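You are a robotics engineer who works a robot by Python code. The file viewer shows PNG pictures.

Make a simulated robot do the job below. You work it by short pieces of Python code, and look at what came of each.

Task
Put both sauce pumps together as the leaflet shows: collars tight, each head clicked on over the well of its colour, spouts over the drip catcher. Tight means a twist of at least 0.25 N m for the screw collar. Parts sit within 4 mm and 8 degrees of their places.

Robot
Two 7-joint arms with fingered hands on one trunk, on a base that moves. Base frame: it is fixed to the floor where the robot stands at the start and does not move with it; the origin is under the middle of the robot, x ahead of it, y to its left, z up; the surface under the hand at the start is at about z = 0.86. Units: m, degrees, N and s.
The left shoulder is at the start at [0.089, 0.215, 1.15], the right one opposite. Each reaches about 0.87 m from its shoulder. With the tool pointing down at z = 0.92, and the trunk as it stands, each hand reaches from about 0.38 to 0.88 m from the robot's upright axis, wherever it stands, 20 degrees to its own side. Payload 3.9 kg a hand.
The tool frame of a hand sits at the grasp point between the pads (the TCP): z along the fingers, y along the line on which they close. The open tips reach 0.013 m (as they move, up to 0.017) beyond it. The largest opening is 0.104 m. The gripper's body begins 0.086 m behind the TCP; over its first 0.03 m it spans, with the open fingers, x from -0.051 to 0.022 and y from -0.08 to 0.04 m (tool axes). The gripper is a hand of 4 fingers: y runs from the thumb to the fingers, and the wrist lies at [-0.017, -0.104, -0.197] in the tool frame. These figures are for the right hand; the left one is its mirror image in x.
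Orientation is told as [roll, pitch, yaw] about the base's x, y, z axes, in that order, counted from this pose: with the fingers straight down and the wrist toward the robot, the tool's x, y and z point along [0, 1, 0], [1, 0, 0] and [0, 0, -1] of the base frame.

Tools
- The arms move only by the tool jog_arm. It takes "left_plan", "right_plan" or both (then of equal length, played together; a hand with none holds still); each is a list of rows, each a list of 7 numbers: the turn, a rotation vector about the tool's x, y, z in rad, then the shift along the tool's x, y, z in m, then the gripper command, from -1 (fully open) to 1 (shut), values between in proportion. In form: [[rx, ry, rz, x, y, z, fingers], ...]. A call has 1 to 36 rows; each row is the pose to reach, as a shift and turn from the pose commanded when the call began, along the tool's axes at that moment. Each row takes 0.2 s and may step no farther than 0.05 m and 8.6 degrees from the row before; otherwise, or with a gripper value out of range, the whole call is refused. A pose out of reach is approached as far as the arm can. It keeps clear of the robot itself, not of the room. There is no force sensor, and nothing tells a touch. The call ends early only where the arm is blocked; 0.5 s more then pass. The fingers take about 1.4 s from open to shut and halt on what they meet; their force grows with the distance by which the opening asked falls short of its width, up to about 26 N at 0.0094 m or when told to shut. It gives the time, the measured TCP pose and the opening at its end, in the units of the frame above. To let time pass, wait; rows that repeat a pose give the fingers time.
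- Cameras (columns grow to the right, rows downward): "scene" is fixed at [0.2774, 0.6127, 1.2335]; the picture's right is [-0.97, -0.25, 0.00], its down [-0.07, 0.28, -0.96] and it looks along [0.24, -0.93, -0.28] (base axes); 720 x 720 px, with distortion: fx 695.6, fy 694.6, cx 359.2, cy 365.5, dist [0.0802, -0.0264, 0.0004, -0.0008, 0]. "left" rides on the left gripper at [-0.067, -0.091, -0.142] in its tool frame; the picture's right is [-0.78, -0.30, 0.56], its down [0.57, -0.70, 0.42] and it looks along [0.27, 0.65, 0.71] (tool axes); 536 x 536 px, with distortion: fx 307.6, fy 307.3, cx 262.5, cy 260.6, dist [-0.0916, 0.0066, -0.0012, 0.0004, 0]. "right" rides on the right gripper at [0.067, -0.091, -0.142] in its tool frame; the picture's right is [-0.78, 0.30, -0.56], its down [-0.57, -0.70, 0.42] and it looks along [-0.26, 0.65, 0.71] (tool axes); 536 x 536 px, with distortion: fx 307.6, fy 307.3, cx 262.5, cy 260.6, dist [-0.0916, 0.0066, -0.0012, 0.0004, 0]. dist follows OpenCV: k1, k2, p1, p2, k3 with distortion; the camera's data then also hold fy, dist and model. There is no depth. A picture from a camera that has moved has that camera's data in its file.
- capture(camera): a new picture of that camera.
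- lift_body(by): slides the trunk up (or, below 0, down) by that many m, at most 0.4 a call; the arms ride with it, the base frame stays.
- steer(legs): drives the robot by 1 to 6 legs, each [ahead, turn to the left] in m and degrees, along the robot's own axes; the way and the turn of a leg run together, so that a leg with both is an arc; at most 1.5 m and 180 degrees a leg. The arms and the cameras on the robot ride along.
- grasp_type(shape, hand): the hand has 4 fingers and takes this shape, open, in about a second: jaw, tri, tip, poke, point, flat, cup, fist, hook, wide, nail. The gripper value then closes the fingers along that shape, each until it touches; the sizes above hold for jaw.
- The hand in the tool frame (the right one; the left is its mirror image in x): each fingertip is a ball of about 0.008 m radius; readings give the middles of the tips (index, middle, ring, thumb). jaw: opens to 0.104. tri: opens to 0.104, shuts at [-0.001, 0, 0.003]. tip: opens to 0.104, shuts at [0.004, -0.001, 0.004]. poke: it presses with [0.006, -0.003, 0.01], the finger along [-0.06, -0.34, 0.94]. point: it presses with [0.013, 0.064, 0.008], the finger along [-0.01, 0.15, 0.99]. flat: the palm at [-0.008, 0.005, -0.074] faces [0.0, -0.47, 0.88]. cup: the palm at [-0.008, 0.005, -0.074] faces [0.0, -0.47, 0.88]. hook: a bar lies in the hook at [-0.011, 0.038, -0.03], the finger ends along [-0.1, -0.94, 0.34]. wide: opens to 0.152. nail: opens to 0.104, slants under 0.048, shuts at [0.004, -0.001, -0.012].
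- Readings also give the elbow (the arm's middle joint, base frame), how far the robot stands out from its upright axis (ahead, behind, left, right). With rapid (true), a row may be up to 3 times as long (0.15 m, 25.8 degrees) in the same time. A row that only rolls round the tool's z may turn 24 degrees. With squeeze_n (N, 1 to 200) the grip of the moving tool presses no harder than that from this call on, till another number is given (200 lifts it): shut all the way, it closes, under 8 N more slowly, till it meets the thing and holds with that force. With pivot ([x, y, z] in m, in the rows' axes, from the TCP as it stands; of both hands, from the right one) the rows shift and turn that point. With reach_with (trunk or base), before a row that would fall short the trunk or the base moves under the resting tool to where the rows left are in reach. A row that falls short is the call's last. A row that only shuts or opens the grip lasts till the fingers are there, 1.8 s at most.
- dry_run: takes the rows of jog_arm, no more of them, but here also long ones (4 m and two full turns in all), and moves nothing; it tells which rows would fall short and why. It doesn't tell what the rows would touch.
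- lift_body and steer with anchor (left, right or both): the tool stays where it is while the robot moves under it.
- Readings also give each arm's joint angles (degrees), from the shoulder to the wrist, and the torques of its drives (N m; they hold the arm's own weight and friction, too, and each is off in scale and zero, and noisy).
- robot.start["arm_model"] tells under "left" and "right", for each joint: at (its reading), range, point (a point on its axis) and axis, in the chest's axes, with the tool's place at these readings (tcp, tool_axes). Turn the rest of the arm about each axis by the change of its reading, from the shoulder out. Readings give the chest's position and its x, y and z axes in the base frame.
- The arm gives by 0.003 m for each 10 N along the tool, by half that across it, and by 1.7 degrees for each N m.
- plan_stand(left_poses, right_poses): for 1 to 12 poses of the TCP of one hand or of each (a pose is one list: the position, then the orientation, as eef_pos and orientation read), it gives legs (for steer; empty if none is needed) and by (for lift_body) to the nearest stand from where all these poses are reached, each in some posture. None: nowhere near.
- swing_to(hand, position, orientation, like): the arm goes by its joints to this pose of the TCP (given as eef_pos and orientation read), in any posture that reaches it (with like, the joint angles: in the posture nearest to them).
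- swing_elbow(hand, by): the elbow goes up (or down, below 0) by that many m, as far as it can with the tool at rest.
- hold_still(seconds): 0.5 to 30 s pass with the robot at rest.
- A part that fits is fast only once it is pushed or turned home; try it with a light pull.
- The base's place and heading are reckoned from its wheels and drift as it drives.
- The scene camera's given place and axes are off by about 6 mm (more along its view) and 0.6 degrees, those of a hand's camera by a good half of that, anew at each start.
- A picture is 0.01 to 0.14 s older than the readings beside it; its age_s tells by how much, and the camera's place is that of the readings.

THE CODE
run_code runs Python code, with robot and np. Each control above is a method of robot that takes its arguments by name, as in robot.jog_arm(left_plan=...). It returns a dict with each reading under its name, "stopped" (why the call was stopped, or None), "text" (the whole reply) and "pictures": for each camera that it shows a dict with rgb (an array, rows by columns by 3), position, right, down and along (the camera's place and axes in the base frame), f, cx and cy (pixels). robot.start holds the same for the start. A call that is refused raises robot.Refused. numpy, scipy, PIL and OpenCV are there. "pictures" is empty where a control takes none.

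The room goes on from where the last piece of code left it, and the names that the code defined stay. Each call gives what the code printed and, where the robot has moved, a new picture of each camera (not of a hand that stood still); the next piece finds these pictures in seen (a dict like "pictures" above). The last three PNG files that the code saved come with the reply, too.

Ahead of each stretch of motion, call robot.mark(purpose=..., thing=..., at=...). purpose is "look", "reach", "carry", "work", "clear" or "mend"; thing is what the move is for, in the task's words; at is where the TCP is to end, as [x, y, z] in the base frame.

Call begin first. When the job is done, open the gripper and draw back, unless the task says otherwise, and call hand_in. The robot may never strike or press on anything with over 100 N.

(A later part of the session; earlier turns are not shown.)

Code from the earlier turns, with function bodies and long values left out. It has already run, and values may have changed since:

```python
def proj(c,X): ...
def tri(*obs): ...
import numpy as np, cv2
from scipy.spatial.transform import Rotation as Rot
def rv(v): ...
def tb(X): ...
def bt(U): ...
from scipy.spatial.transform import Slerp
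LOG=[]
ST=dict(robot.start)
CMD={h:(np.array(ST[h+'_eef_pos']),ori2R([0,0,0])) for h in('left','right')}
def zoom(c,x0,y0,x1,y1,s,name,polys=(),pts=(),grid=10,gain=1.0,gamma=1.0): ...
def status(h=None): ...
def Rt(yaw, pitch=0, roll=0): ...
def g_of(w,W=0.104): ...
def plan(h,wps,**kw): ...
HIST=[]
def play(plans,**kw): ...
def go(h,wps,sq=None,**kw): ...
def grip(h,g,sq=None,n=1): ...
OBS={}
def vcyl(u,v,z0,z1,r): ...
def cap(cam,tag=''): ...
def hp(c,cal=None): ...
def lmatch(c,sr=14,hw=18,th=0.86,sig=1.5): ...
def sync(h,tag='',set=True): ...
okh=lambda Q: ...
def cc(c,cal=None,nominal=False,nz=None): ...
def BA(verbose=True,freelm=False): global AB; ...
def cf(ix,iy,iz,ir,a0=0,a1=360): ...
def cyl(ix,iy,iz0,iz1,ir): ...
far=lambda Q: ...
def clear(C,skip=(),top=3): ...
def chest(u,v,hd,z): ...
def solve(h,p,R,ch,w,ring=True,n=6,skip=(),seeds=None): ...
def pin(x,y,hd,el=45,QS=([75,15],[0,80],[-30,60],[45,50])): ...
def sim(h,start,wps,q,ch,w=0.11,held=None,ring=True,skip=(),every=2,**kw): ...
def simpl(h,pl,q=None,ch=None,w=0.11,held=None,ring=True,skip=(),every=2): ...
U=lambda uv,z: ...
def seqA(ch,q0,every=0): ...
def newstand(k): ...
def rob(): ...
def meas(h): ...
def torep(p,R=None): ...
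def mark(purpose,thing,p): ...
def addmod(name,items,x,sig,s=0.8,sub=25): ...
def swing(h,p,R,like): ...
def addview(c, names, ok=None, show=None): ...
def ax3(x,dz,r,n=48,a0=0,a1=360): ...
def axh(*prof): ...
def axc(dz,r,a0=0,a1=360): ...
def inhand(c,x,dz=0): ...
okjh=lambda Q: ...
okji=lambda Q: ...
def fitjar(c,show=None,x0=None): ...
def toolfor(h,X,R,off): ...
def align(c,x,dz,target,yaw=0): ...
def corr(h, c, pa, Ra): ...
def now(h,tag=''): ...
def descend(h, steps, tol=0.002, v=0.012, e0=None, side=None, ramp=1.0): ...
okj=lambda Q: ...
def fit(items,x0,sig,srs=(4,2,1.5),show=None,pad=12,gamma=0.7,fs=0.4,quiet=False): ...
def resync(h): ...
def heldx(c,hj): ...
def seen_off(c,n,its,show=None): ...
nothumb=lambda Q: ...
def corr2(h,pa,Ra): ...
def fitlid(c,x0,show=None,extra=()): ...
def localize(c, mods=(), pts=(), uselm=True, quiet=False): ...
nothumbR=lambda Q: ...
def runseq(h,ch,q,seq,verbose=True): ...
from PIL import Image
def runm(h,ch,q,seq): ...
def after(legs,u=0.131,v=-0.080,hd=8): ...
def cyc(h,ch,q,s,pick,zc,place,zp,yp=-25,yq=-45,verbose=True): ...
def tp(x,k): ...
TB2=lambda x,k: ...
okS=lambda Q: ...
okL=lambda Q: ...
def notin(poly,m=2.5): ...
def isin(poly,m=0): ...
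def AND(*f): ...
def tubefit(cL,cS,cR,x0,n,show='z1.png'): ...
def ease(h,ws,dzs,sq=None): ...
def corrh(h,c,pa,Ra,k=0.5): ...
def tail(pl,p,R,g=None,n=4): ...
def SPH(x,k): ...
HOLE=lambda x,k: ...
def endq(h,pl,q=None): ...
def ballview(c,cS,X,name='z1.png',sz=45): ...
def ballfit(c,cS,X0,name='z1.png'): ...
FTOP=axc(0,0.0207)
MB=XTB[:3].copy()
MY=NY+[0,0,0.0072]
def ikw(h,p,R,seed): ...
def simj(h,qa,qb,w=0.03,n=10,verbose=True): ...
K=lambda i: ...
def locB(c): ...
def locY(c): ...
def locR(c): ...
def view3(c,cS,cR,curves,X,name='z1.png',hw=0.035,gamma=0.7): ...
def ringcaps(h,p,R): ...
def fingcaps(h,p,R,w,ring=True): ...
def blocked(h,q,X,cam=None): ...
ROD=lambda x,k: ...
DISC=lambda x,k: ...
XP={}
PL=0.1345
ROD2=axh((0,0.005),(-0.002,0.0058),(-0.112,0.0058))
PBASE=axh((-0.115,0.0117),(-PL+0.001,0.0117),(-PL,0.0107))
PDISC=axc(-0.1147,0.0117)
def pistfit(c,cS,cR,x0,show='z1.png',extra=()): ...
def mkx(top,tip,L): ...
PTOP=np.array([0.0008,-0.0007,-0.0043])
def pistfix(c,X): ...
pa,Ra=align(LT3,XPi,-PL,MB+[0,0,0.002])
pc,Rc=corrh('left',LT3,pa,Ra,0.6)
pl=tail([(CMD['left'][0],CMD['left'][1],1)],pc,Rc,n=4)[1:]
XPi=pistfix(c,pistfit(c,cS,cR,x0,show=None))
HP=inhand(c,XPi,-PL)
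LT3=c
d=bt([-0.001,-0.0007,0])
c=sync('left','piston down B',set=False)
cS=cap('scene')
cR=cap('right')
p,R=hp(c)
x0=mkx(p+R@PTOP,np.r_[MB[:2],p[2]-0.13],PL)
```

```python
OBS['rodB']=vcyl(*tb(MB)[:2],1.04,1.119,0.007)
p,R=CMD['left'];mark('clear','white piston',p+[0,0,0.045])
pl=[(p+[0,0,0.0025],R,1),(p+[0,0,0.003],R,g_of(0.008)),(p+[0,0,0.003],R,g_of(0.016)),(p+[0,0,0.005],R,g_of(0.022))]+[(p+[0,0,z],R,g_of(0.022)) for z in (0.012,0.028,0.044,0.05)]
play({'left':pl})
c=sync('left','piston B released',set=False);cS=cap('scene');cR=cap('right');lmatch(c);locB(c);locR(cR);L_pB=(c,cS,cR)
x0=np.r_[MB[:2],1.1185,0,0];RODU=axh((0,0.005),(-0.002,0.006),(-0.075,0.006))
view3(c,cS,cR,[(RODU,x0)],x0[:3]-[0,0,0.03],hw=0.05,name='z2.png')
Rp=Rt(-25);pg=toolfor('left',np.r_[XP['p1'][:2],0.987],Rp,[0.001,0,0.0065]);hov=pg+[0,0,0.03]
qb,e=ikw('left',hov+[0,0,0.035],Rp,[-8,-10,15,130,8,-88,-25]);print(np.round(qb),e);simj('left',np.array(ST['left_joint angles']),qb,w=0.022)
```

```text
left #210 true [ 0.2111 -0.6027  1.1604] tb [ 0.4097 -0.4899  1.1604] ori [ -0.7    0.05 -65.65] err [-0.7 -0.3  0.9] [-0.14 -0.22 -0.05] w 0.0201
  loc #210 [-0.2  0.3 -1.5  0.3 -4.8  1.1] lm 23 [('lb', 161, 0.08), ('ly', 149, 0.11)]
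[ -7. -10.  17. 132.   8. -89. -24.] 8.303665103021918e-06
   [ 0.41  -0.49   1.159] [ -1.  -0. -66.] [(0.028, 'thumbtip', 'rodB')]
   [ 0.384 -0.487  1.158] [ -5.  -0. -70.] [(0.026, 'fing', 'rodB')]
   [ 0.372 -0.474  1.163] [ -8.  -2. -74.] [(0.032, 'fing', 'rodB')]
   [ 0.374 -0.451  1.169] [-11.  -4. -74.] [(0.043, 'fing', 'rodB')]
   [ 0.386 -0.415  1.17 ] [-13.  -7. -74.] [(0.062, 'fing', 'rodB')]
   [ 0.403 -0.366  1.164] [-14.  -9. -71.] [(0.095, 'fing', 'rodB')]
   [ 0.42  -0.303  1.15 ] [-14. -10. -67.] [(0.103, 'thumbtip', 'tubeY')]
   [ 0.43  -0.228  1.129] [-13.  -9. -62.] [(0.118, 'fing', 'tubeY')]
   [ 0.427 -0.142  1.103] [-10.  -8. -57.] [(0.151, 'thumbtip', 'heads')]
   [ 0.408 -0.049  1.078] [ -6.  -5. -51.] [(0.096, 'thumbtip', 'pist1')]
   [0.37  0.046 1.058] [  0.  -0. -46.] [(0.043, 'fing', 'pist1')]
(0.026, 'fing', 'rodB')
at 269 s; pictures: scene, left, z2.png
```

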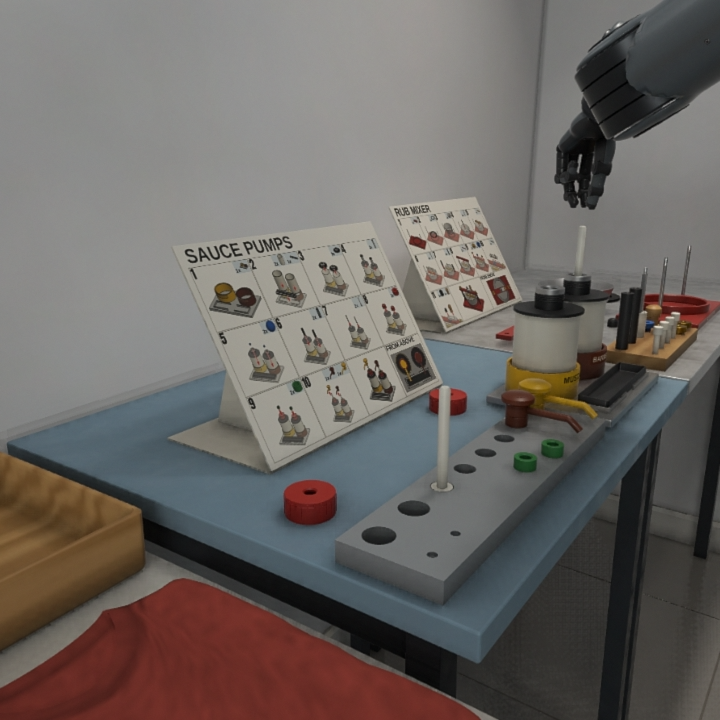

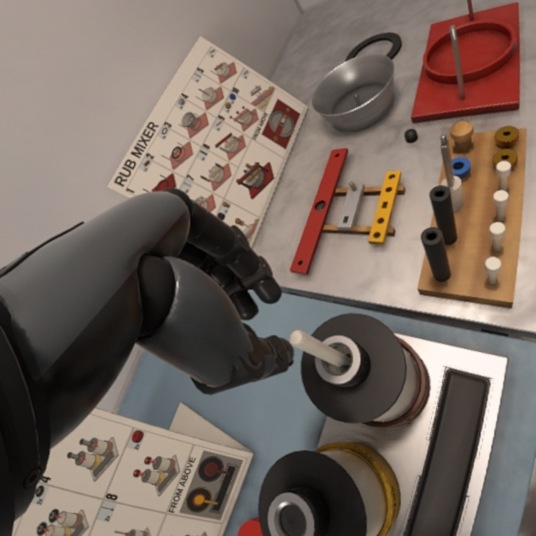

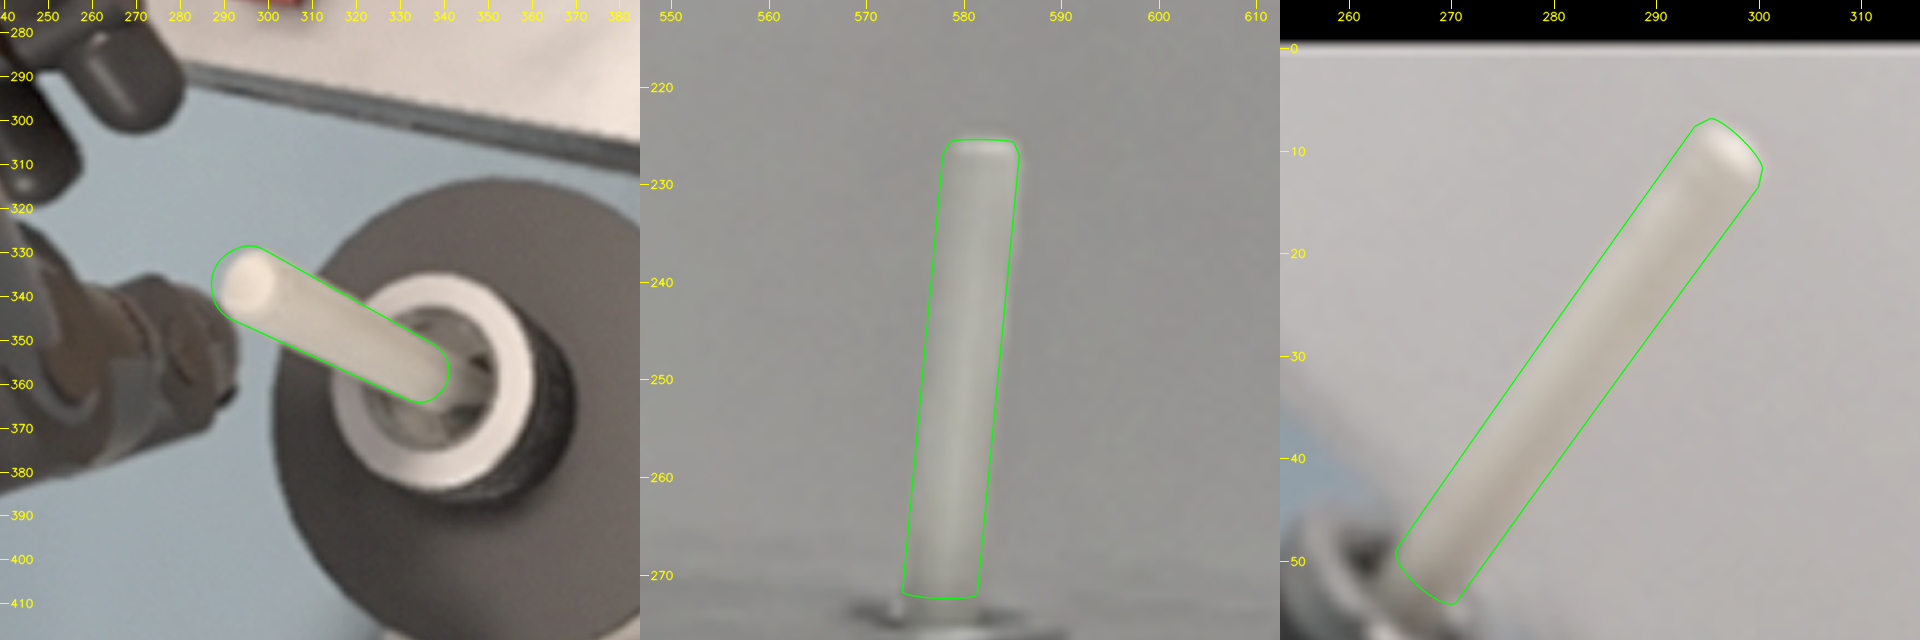

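```python
mark('reach','white piston',hov)
r=swing('left',hov+[0,0,0.035],Rp,qb);HIST.append({k:v for k,v in r.items() if k!='pictures'})
if not r['stopped']:
    pl=plan('left',[(hov+[0,0,0.005],Rp)],v=0.02,ramp=1);pl=tail(pl,hov,Rp,n=2);play({'left':pl})
    c=sync('left','over piston1',set=False);lmatch(c);localize(c);status('left');LT=c;cS=cap('scene')
    view3(c,cS,None,[(ROD,XP['p1']),(DISC,XP['p1'])],XP['p1'][:3]+[0,0,-0.02],hw=0.06);p,R=hp(c);print(np.round(tb(p-hov)*1e3,1))
```

```text
stopped None
left #213 true [ 0.3618 -0.0879  1.0247] tb [0.3696 0.045  1.0247] ori [ -0.07   0.01 -45.88] err [-0.5 -0.6  1.2] [-0.04  0.06 -0.28] w 0.0201
  loc #213 [ 0.2  0.2  0.1  0.2 -0.4  0.1] lm 68 []
left p [ 0.3631 -0.0877  1.024 ] tb [0.3707 0.0456 1.024 ] ori [-0.2, 0.0, -45.7] w 0.0201 err mm [ 0.8 -0.5  0.5] deg [-0.12  0.14 -0.25]
   q [-19.1, 12.9, 5.6, 129.1, 19.5, -74.0, -5.3] elb [-0.046  0.155  1.129] tq [5.06, 2.73, 2.44, 8.81, -0.93, 0.93, 0.17]
   t 273.4 stopped None chest [-0.1748, -0.0556, 1.4017] [-0.1751, -0.056, -41.4]
[-0.2 -0.5  1.3]
at 273 s; pictures: scene, left, z1.png
```

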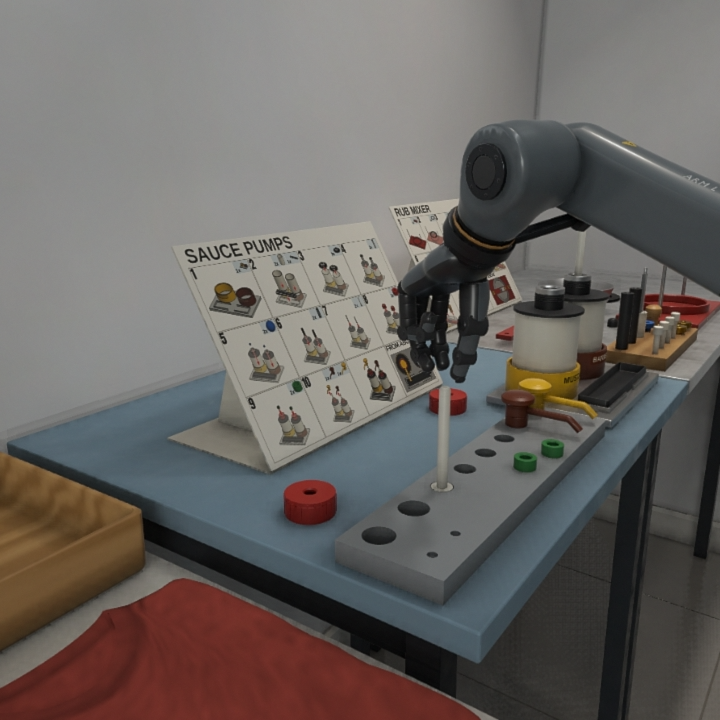

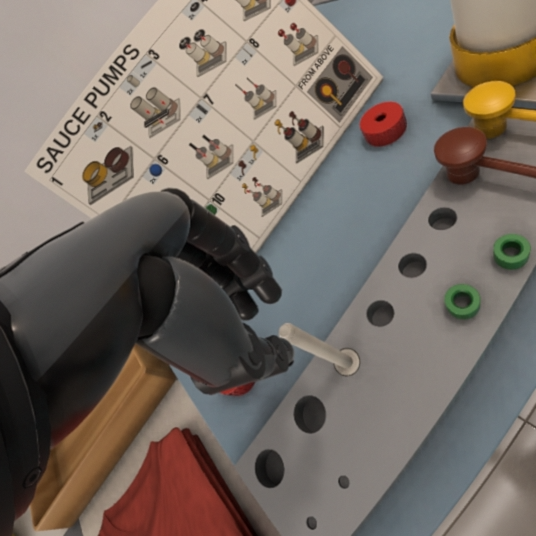

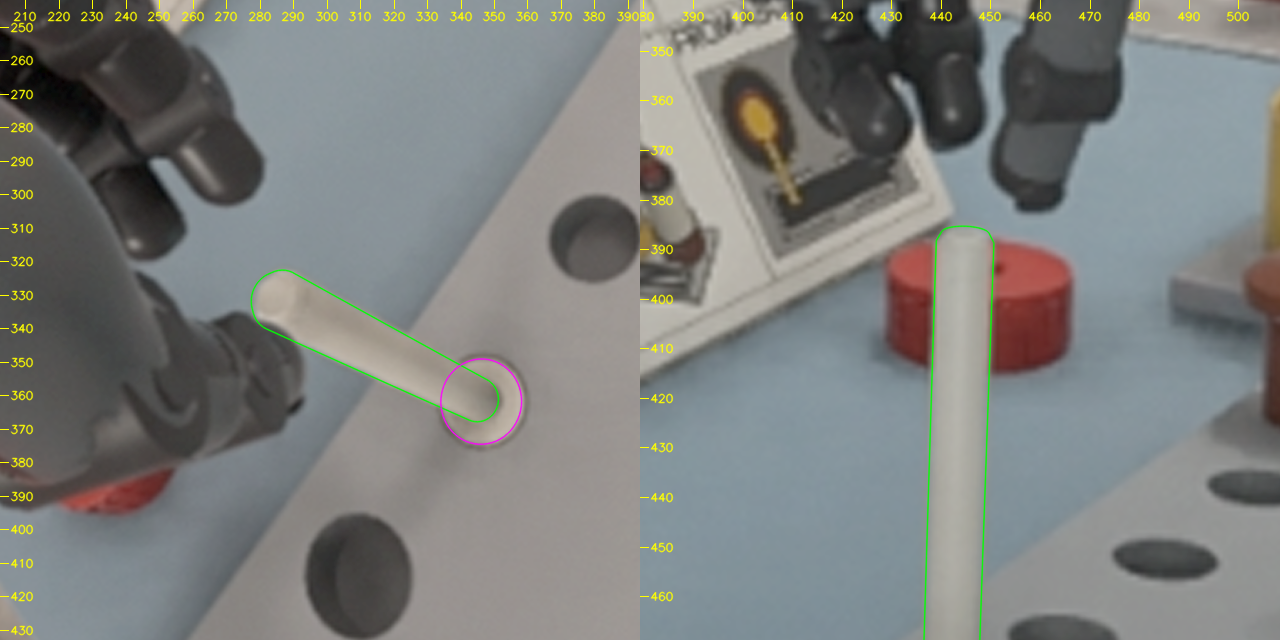

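```python
L213=LT
pc,Rc=corrh('left',LT,pg,Rp,0.5)
pl=plan('left',[(pc+[0,0,0.004],Rc)],v=0.015,ramp=1);pl=tail(pl,pc,Rc,n=2);play({'left':pl})
grip('left',1,sq=4);print(ST['left_width'],np.round(ST['left_fingertips'],4))
mark('carry','white piston',MY+[0,0,0.07])
go('left',[(CMD['left'][0]+[0,0,0.04],)],v=0.007,ramp=2)
c=sync('left','piston lifted',set=False);lmatch(c);localize(c);cS=cap('scene');LT2=c
def ringpos(c,cS,x0):
    kS=cc(cS);k=cc(c);C=ax3(x0,-0.1245,0)[0];u,v=proj(kS,C);s=0.0118*kS['f']/np.linalg.norm(C-kS['position'])
    yy,xx=np.mgrid[int(v-s*0.7):int(v+s*0.9)+1,int(u-s*1.6):int(u+s*1.6)+1];A=cS['rgb'][yy,xx].astype(float);m=np.clip((A[...,0]-A[...,1])/(A.sum(2)+1)-0.02,0,1)
    uv=np.array([(m*xx).sum(),(m*yy).sum()])/m.sum();d=kS['position']-C;d[2]=0;d/=np.linalg.norm(d)
    x=x0[:5].copy()
    for it in range(3):
        x=fit([(c,PDISC,dict(pol=1,th=1.5,ok=notin(ROD2(x,k),3)))],x,[.002,.002,0,0,0],srs=(3,1.5),quiet=True)
        D=ax3(x,-0.1147,0)[0];off=ax3(x,-0.1245,0)[0]-D+d*0.0118*np.pi/4;kk=dict(kS);kk['position']=kS['position']-off
        Dn,e=tri((k,proj(k,D)),(kk,uv));x[:3]+=Dn-D
    print('  ring',np.round(uv,2),e,len(fit.E[0]));return pistfix(c,x)
p,R=hp(c);x0=mkx(p+R@PTOP,p+R@np.array([0.001,-0.001,0.13]),PL)
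XPi=ringpos(c,cS,x0);HP=inhand(c,XPi,-PL)
view3(c,cS,None,[(ROD2,XPi),(PBASE,XPi),(PDISC,XPi)],XPi[:3]+[0,0,-0.125],hw=0.022,name='z2.png')
```

```text
0.0012 [[-0.008   0.01    0.0058]
 [ 0.0116  0.0085  0.0039]
 [ 0.03   -0.0063 -0.058 ]
 [ 0.0013 -0.011   0.0029]]
left #215 true [ 0.3605 -0.0875  1.0335] tb [0.3682 0.0449 1.0335] ori [ -0.13  -0.02 -45.38] err [-2.  -0.5  0.7] [-0.12  0.1   0.08] w 0.0017
  loc #215 [ 0.6  0.   0.4  0.4 -1.5  0.2] lm 68 []
  ring [442.57 464.81] [[-0.5, -0.2], [0.4, 0.2]] 38
tilt [ 0.08 -1.09]
  in hand: top [ 0.8 -0.7 -4.5] tilt deg (tool x,y) [ 1.01 -0.59] ref [  3.2  -2.1 130. ]
at 278 s; pictures: scene, left, z2.png
```

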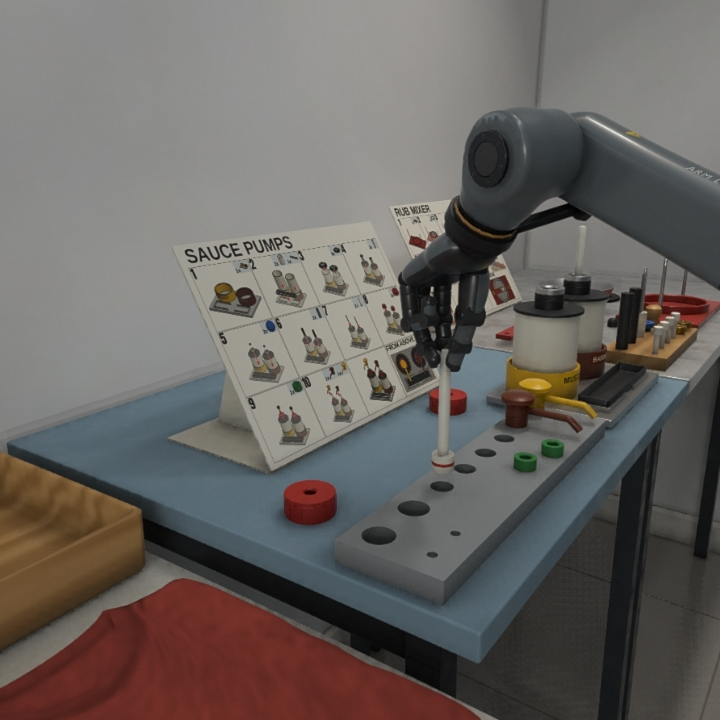

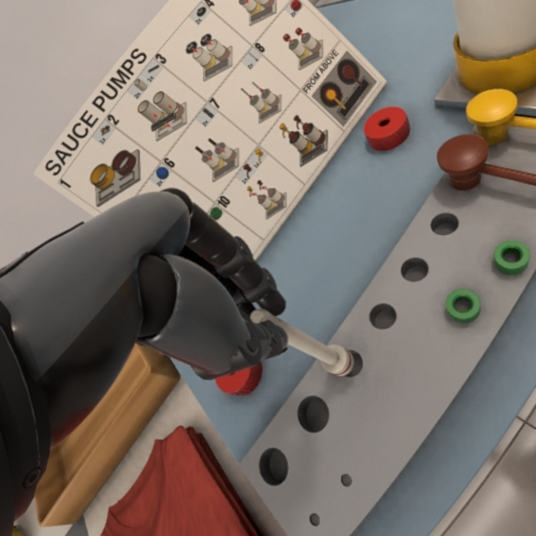

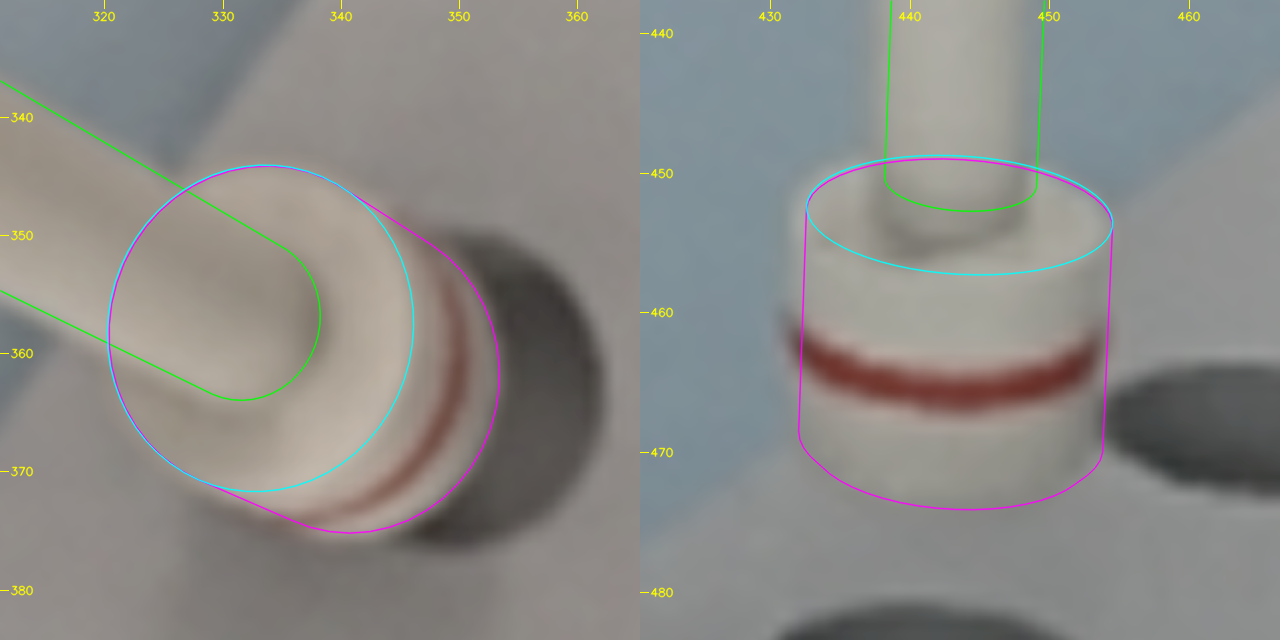

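```python
OBS.pop('pist1')
pa,Ra=align(LT2,XPi,-PL,MY+[0,0,0.005],yaw=-15);p0,R0_=CMD['left']
pl=plan('left',[(p0+bt([0.008,-0.04,0.07]),),(bt([0.395,-0.19,1.185]),Slerp([0,1],Rot.from_matrix([R0_,Ra]))(0.6).as_matrix()),(pa+bt([0,0.03,0.018]),Ra),(pa+[0,0,0.009],Ra)],v=0.033,blend=0.05,ramp=3)
pl=tail(pl,pa,Ra,n=4)
q,s=simpl('left',pl,w=0.005,ring=False,every=0,held=(0.02,0.12,0.012))
mark('carry','white piston',pa)
play({'left':pl})
c=sync('left','piston over tube Y',set=False);cS=cap('scene');status('left');lmatch(c)
locY(c);x0=heldx(c,HP);XPi=ringpos(c,cS,x0);HP=inhand(c,XPi,-PL)
print('tip-mouth',np.round(tb(ax3(XPi,-PL,0)[0]-MY)*1e3,1))
view3(c,cS,None,[(PBASE,XPi),(FTOP,np.r_[MY,0,0]),(PDISC,XPi)],MY+[0,0,0.012],hw=0.03);LT3=c
```

```text
worst (0.013, 'held', 'tubeY', 20) emax 0.0001 q [ 36.   1. -28.  98.   7. -91.  23.]
left #217 true [ 0.2567 -0.4739  1.1753] tb [ 0.407  -0.3533  1.1753] ori [ -1.11  -0.85 -60.66] err [0.1 0.3 2. ] [-0.27 -0.04 -0.3 ] w 0.0018
left p [ 0.2573 -0.4729  1.1741] tb [ 0.4072 -0.3522  1.1741] ori [-0.9, -0.9, -60.4] w 0.0018 err mm [0.6 1.3 0.8] deg [-0.19 -0.25 -0.19]
   q [40.1, 12.3, -35.1, 100.4, 17.2, -88.2, 32.9] elb [0.213 0.011 1.199] tq [16.57, -0.2, 6.09, 7.24, -1.36, 0.9, 0.2]
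   t 282.7 stopped None chest [-0.1754, -0.0562, 1.4017] [-0.1751, -0.056, -41.4]
  loc #217 [ 0.2 -0.2 -1.1  1.9 -4.3  0.7] lm 38 [('ly', 177, 0.21), ('lb', 92, 0.09)]
  ring [549.74 277.24] [[-0.3, -0.0], [0.1, 0.1]] 40
tilt [-0.19 -0.52]
  in hand: top [ 0.8 -0.7 -5.8] tilt deg (tool x,y) [ 1.36 -1.07] ref [  4.   -3.2 128.6]
tip-mouth [0.7 1.5 7.4]
at 283 s; pictures: scene, left, z1.png
```

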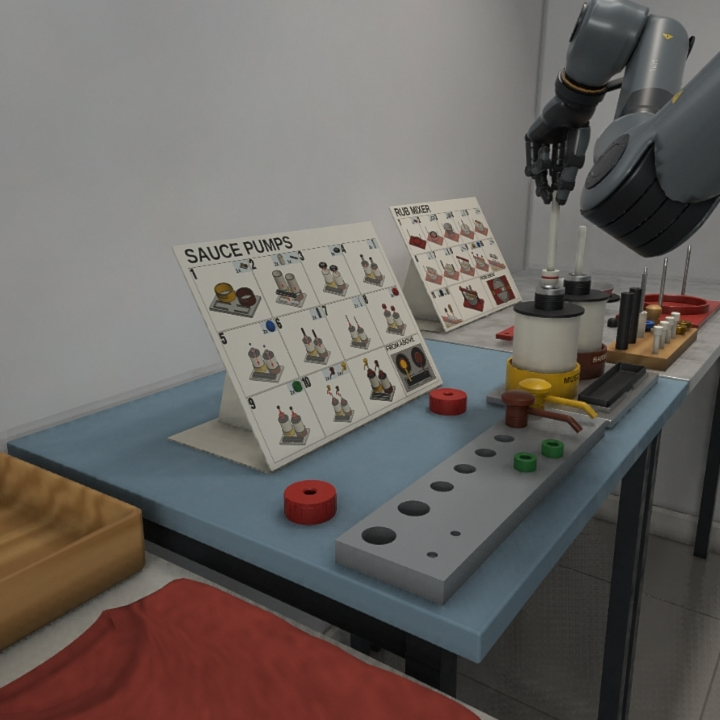

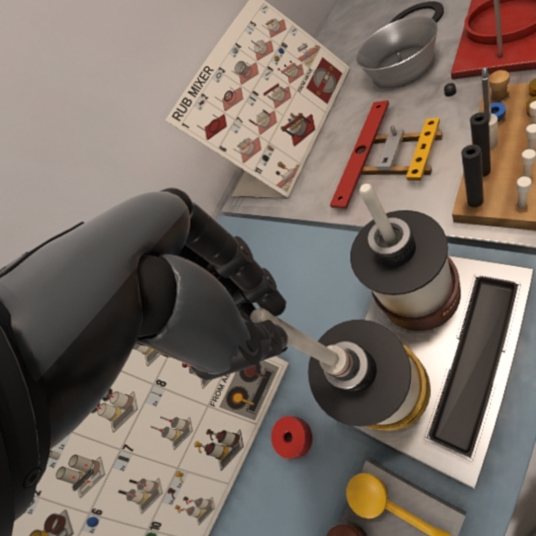

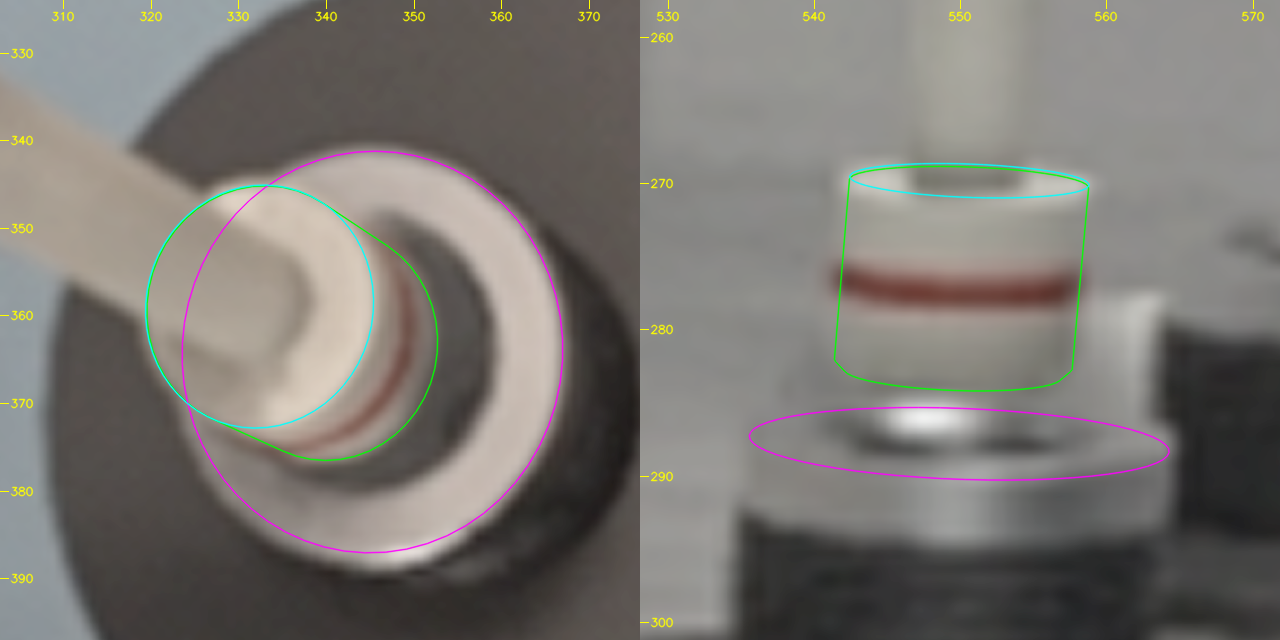

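```python
d=bt([-0.0004,-0.0009,0]);p,R=CMD['left']
play({'left':[(p+d*f+[0,0,-z],R,1) for f,z in ((0.7,0.0015),(1,0.004),(1,0.006),(1,0.008),(1,0.011),(1,0.014),(1,0.018),(1,0.02))]})
c=sync('left','piston in tube Y',set=False);cS=cap('scene');lmatch(c);locY(c);print(ST['left_joint torques'])
p,R=hp(c);x0=mkx(p+R@PTOP,np.r_[MY[:2],p[2]-0.13],PL)
view3(c,cS,None,[(PBASE,x0),(FTOP,np.r_[MY,0,0]),(ROD2,x0)],MY+[0,0,0.012],hw=0.03)
```

```text
left #219 true [ 0.2554 -0.4755  1.1543] tb [ 0.4064 -0.3552  1.1543] ori [ -1.    -0.84 -60.55] err [-0.5 -0.6  1. ] [-0.21 -0.14 -0.19] w 0.0018
  loc #219 [-0.  -0.  -0.6  1.2 -2.7 -1.3] lm 35 [('ly', 177, 0.18), ('lb', 97, 0.09)]
[16.1, 0.21, 6.32, 7.14, -1.38, 0.81, 0.21]
at 285 s; pictures: scene, left, z1.png
```

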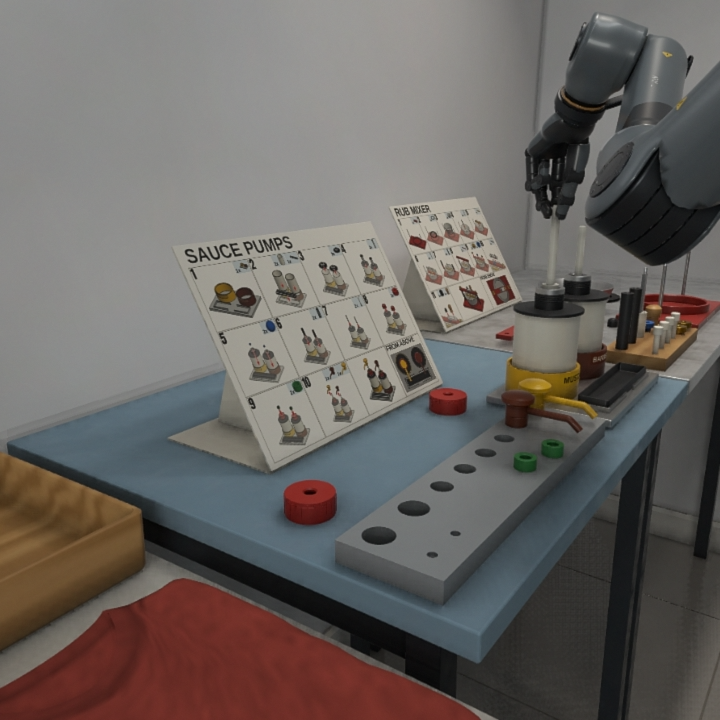

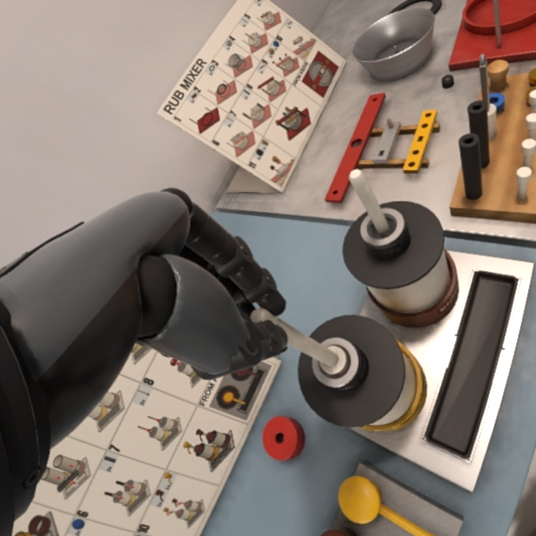

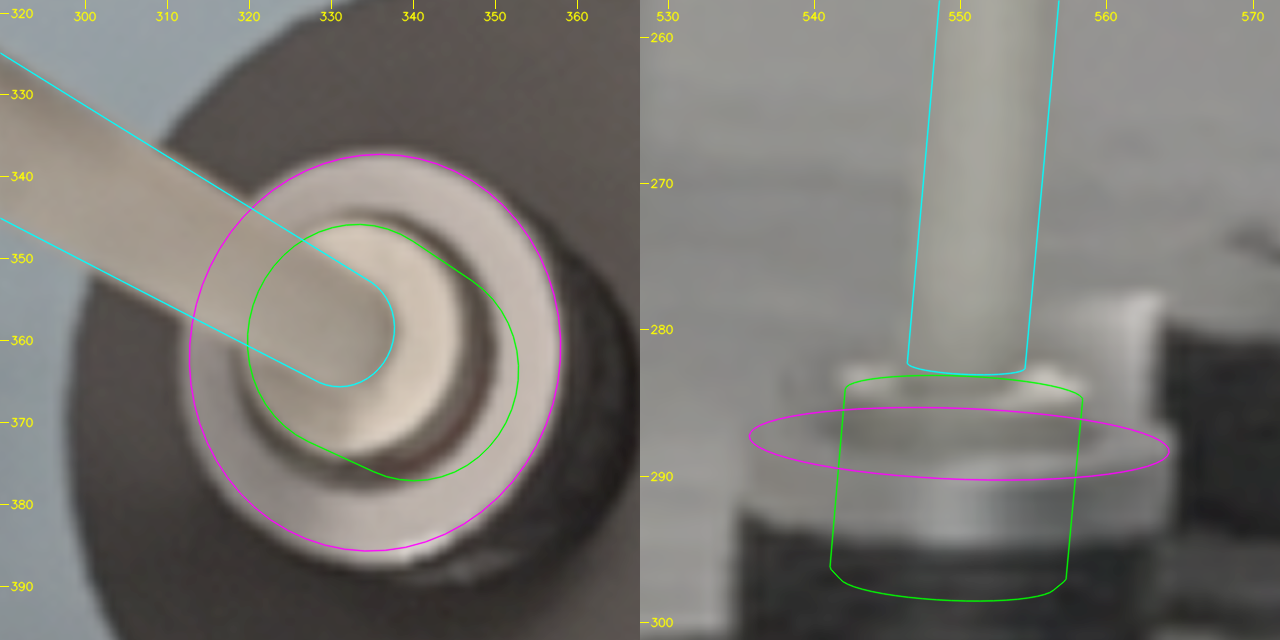

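```python
pl=plan('left',[(CMD['left'][0]+[0,0,-0.0405],)],v=0.008,ramp=2);p,R,_=pl[-1]
pl+=[(p,R,g_of(0.008)),(p,R,g_of(0.016)),(p+[0,0,0.002],R,g_of(0.024))]+[(p+[0,0,z],R,g_of(w)) for z,w in ((0.01,0.03),(0.025,0.036),(0.04,0.042),(0.047,0.048))]
play({'left':pl})
c=sync('left','piston Y released',set=False);cS=cap('scene');cR=cap('right');lmatch(c);locY(c);locR(cR);L_pY=(c,cS,cR)
OBS['rodY']=vcyl(*tb(MY)[:2],1.04,1.119,0.007)
k=cc(c)
XRY=fit([(c,RODU,dict(pol=-1,th=2,ok=lambda Q:Q[:,0]<330)),(cS,RODU,dict(pol=-1,th=1.5,ok=lambda Q:Q[:,1]<278))],np.r_[MY[:2],1.1185,0,0],[.002,.002,.002,.02,.02],srs=(3,1.5),show='z1.png');print(np.round(tb(XRY[:3]-MY)*1e3,1))
XRB=fit([(L_pB[0],RODU,dict(pol=-1,th=2,ok=lambda Q:Q[:,0]<318)),(L_pB[1],RODU,dict(pol=-1,th=1.5,ok=lambda Q:Q[:,1]<268)),(c,RODU,dict(pol=-1,th=2,ok=lambda Q:Q[:,1]<205))],np.r_[MB[:2],1.1185,0,0],[.002,.002,.002,.02,.02],srs=(3,1.5),show='z2.png');print(np.round(tb(XRB[:3]-MB)*1e3,1));status('left')
```

```text
left #221 true [ 0.2554 -0.4751  1.1594] tb [ 0.4062 -0.3549  1.1594] ori [ -0.97  -0.79 -60.74] err [-0.6 -0.2 -0.3] [-0.15 -0.13 -0.38] w 0.0474
  loc #221 [ 0.1 -0.1 -0.2  0.7 -2.4  2.3] lm 31 [('ly', 173, 0.18), ('lb', 95, 0.09)]
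fit [ 0.2568 -0.473   1.117   0.0051  0.0079] sd [0.2 0.1 0.3 3.7 5.5] [(221, 61, 0.15, 0.03), (222, 52, 0.69, -0.34)]
[-0.3  0.1 78.8]
fit [ 0.2118 -0.6008  1.1173 -0.0172 -0.0175] sd [0.1 0.1 0.2 4.9 4.2] [(210, 49, 0.26, 0.06), (211, 55, 0.42, -0.35), (221, 22, 0.23, -0.04)]
[-1.1  0.3 79. ]
left p [ 0.2548 -0.4756  1.1579] tb [ 0.4059 -0.3555  1.1579] ori [-0.9, -0.9, -60.4] w 0.0474 err mm [-1.1 -0.7 -1.9] deg [-0.19 -0.25 -0.19]
   q [38.6, 11.9, -35.9, 99.6, 16.0, -86.4, 32.8] elb [0.202 0.012 1.192] tq [17.02, -0.08, 6.42, 6.54, -1.15, 0.77, 0.21]
   t 289.0 stopped None chest [-0.1756, -0.0562, 1.4017] [-0.1751, -0.056, -41.4]
at 289 s; pictures: scene, left, z1.png, z2.png
```

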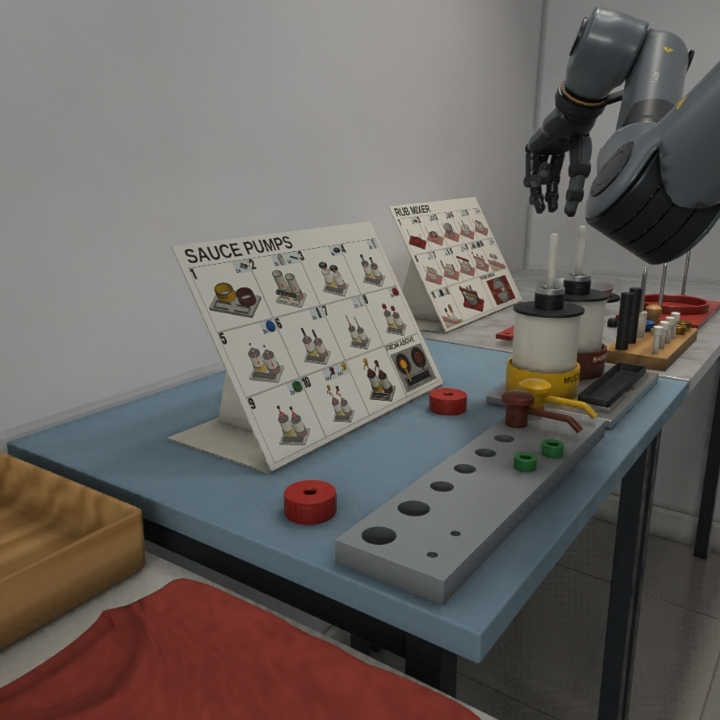

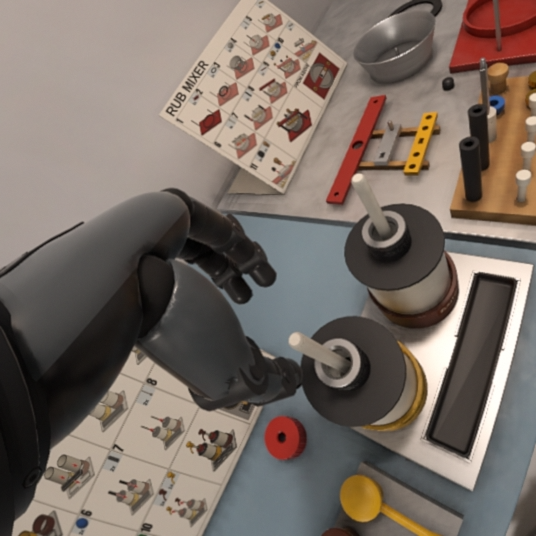

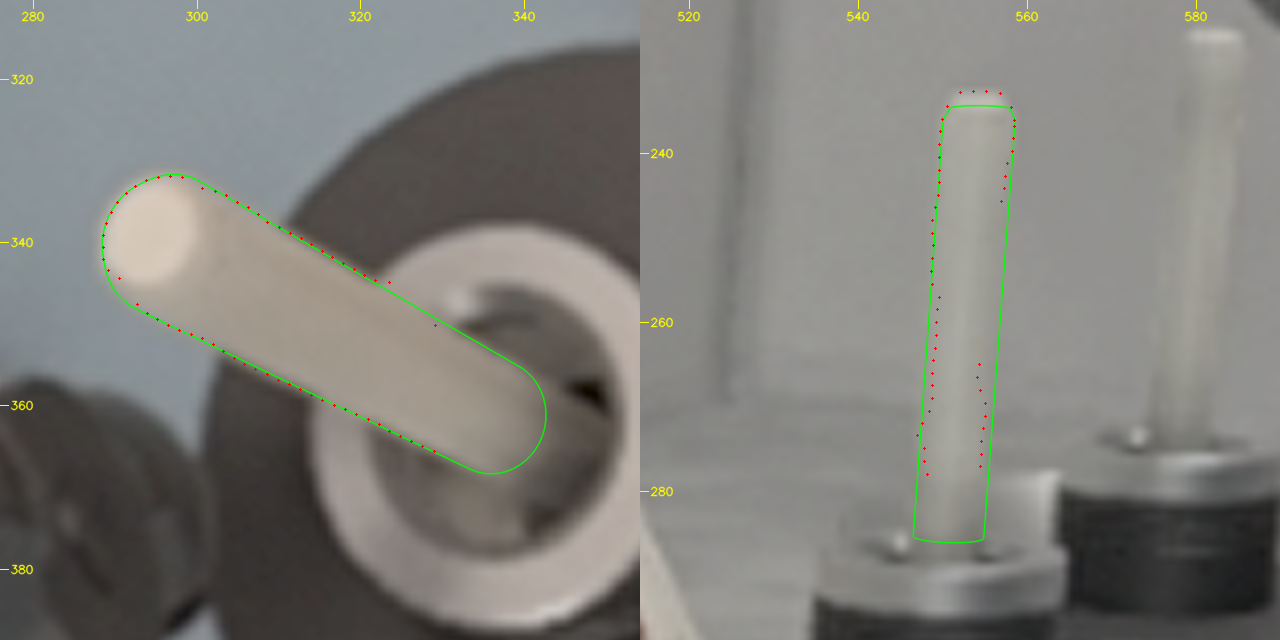

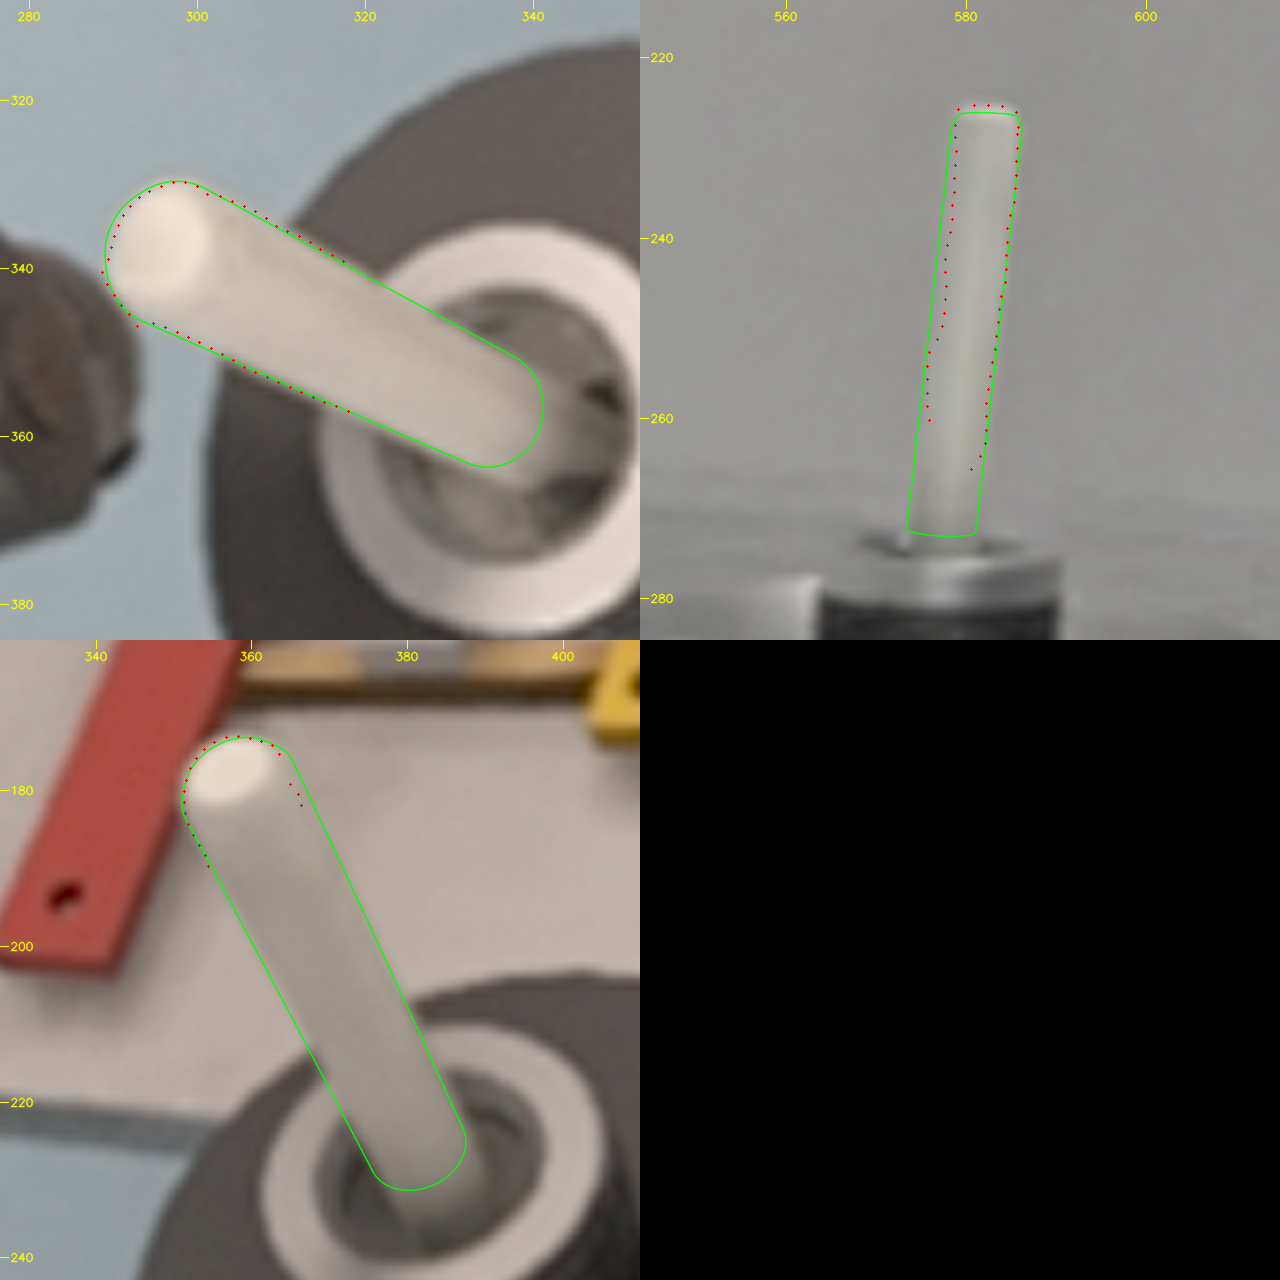

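```python
t=[]
for il,isx in [(137,138),(167,168),(105,106),(123,124),(221,222),(191,192)]:
    p,R=hp(LOG[il]);k=cc(LOG[isx]);assert LOG[isx]['cam']=='scene'
    C=p+R@np.array([0,0,-0.05]);u,v=proj(k,C);s=0.075*k['f']/np.linalg.norm(C-k['position'])
    pts=[proj(k,p+R@np.array([0,0,-z])) for z in (0,0.06,0.07,0.08,0.09)]
    t.append(cv2.resize(zoom(LOG[isx],u-s,v-s,u+s+1e-6,v+s+1e-6,320/s,None,pts=pts,gamma=0.5,grid=0),(640,640)))
Image.fromarray(np.vstack([np.hstack(t[:3]),np.hstack(t[3:])])).save('z1.png')
```

```text
at 289 s; pictures: z1.png
```

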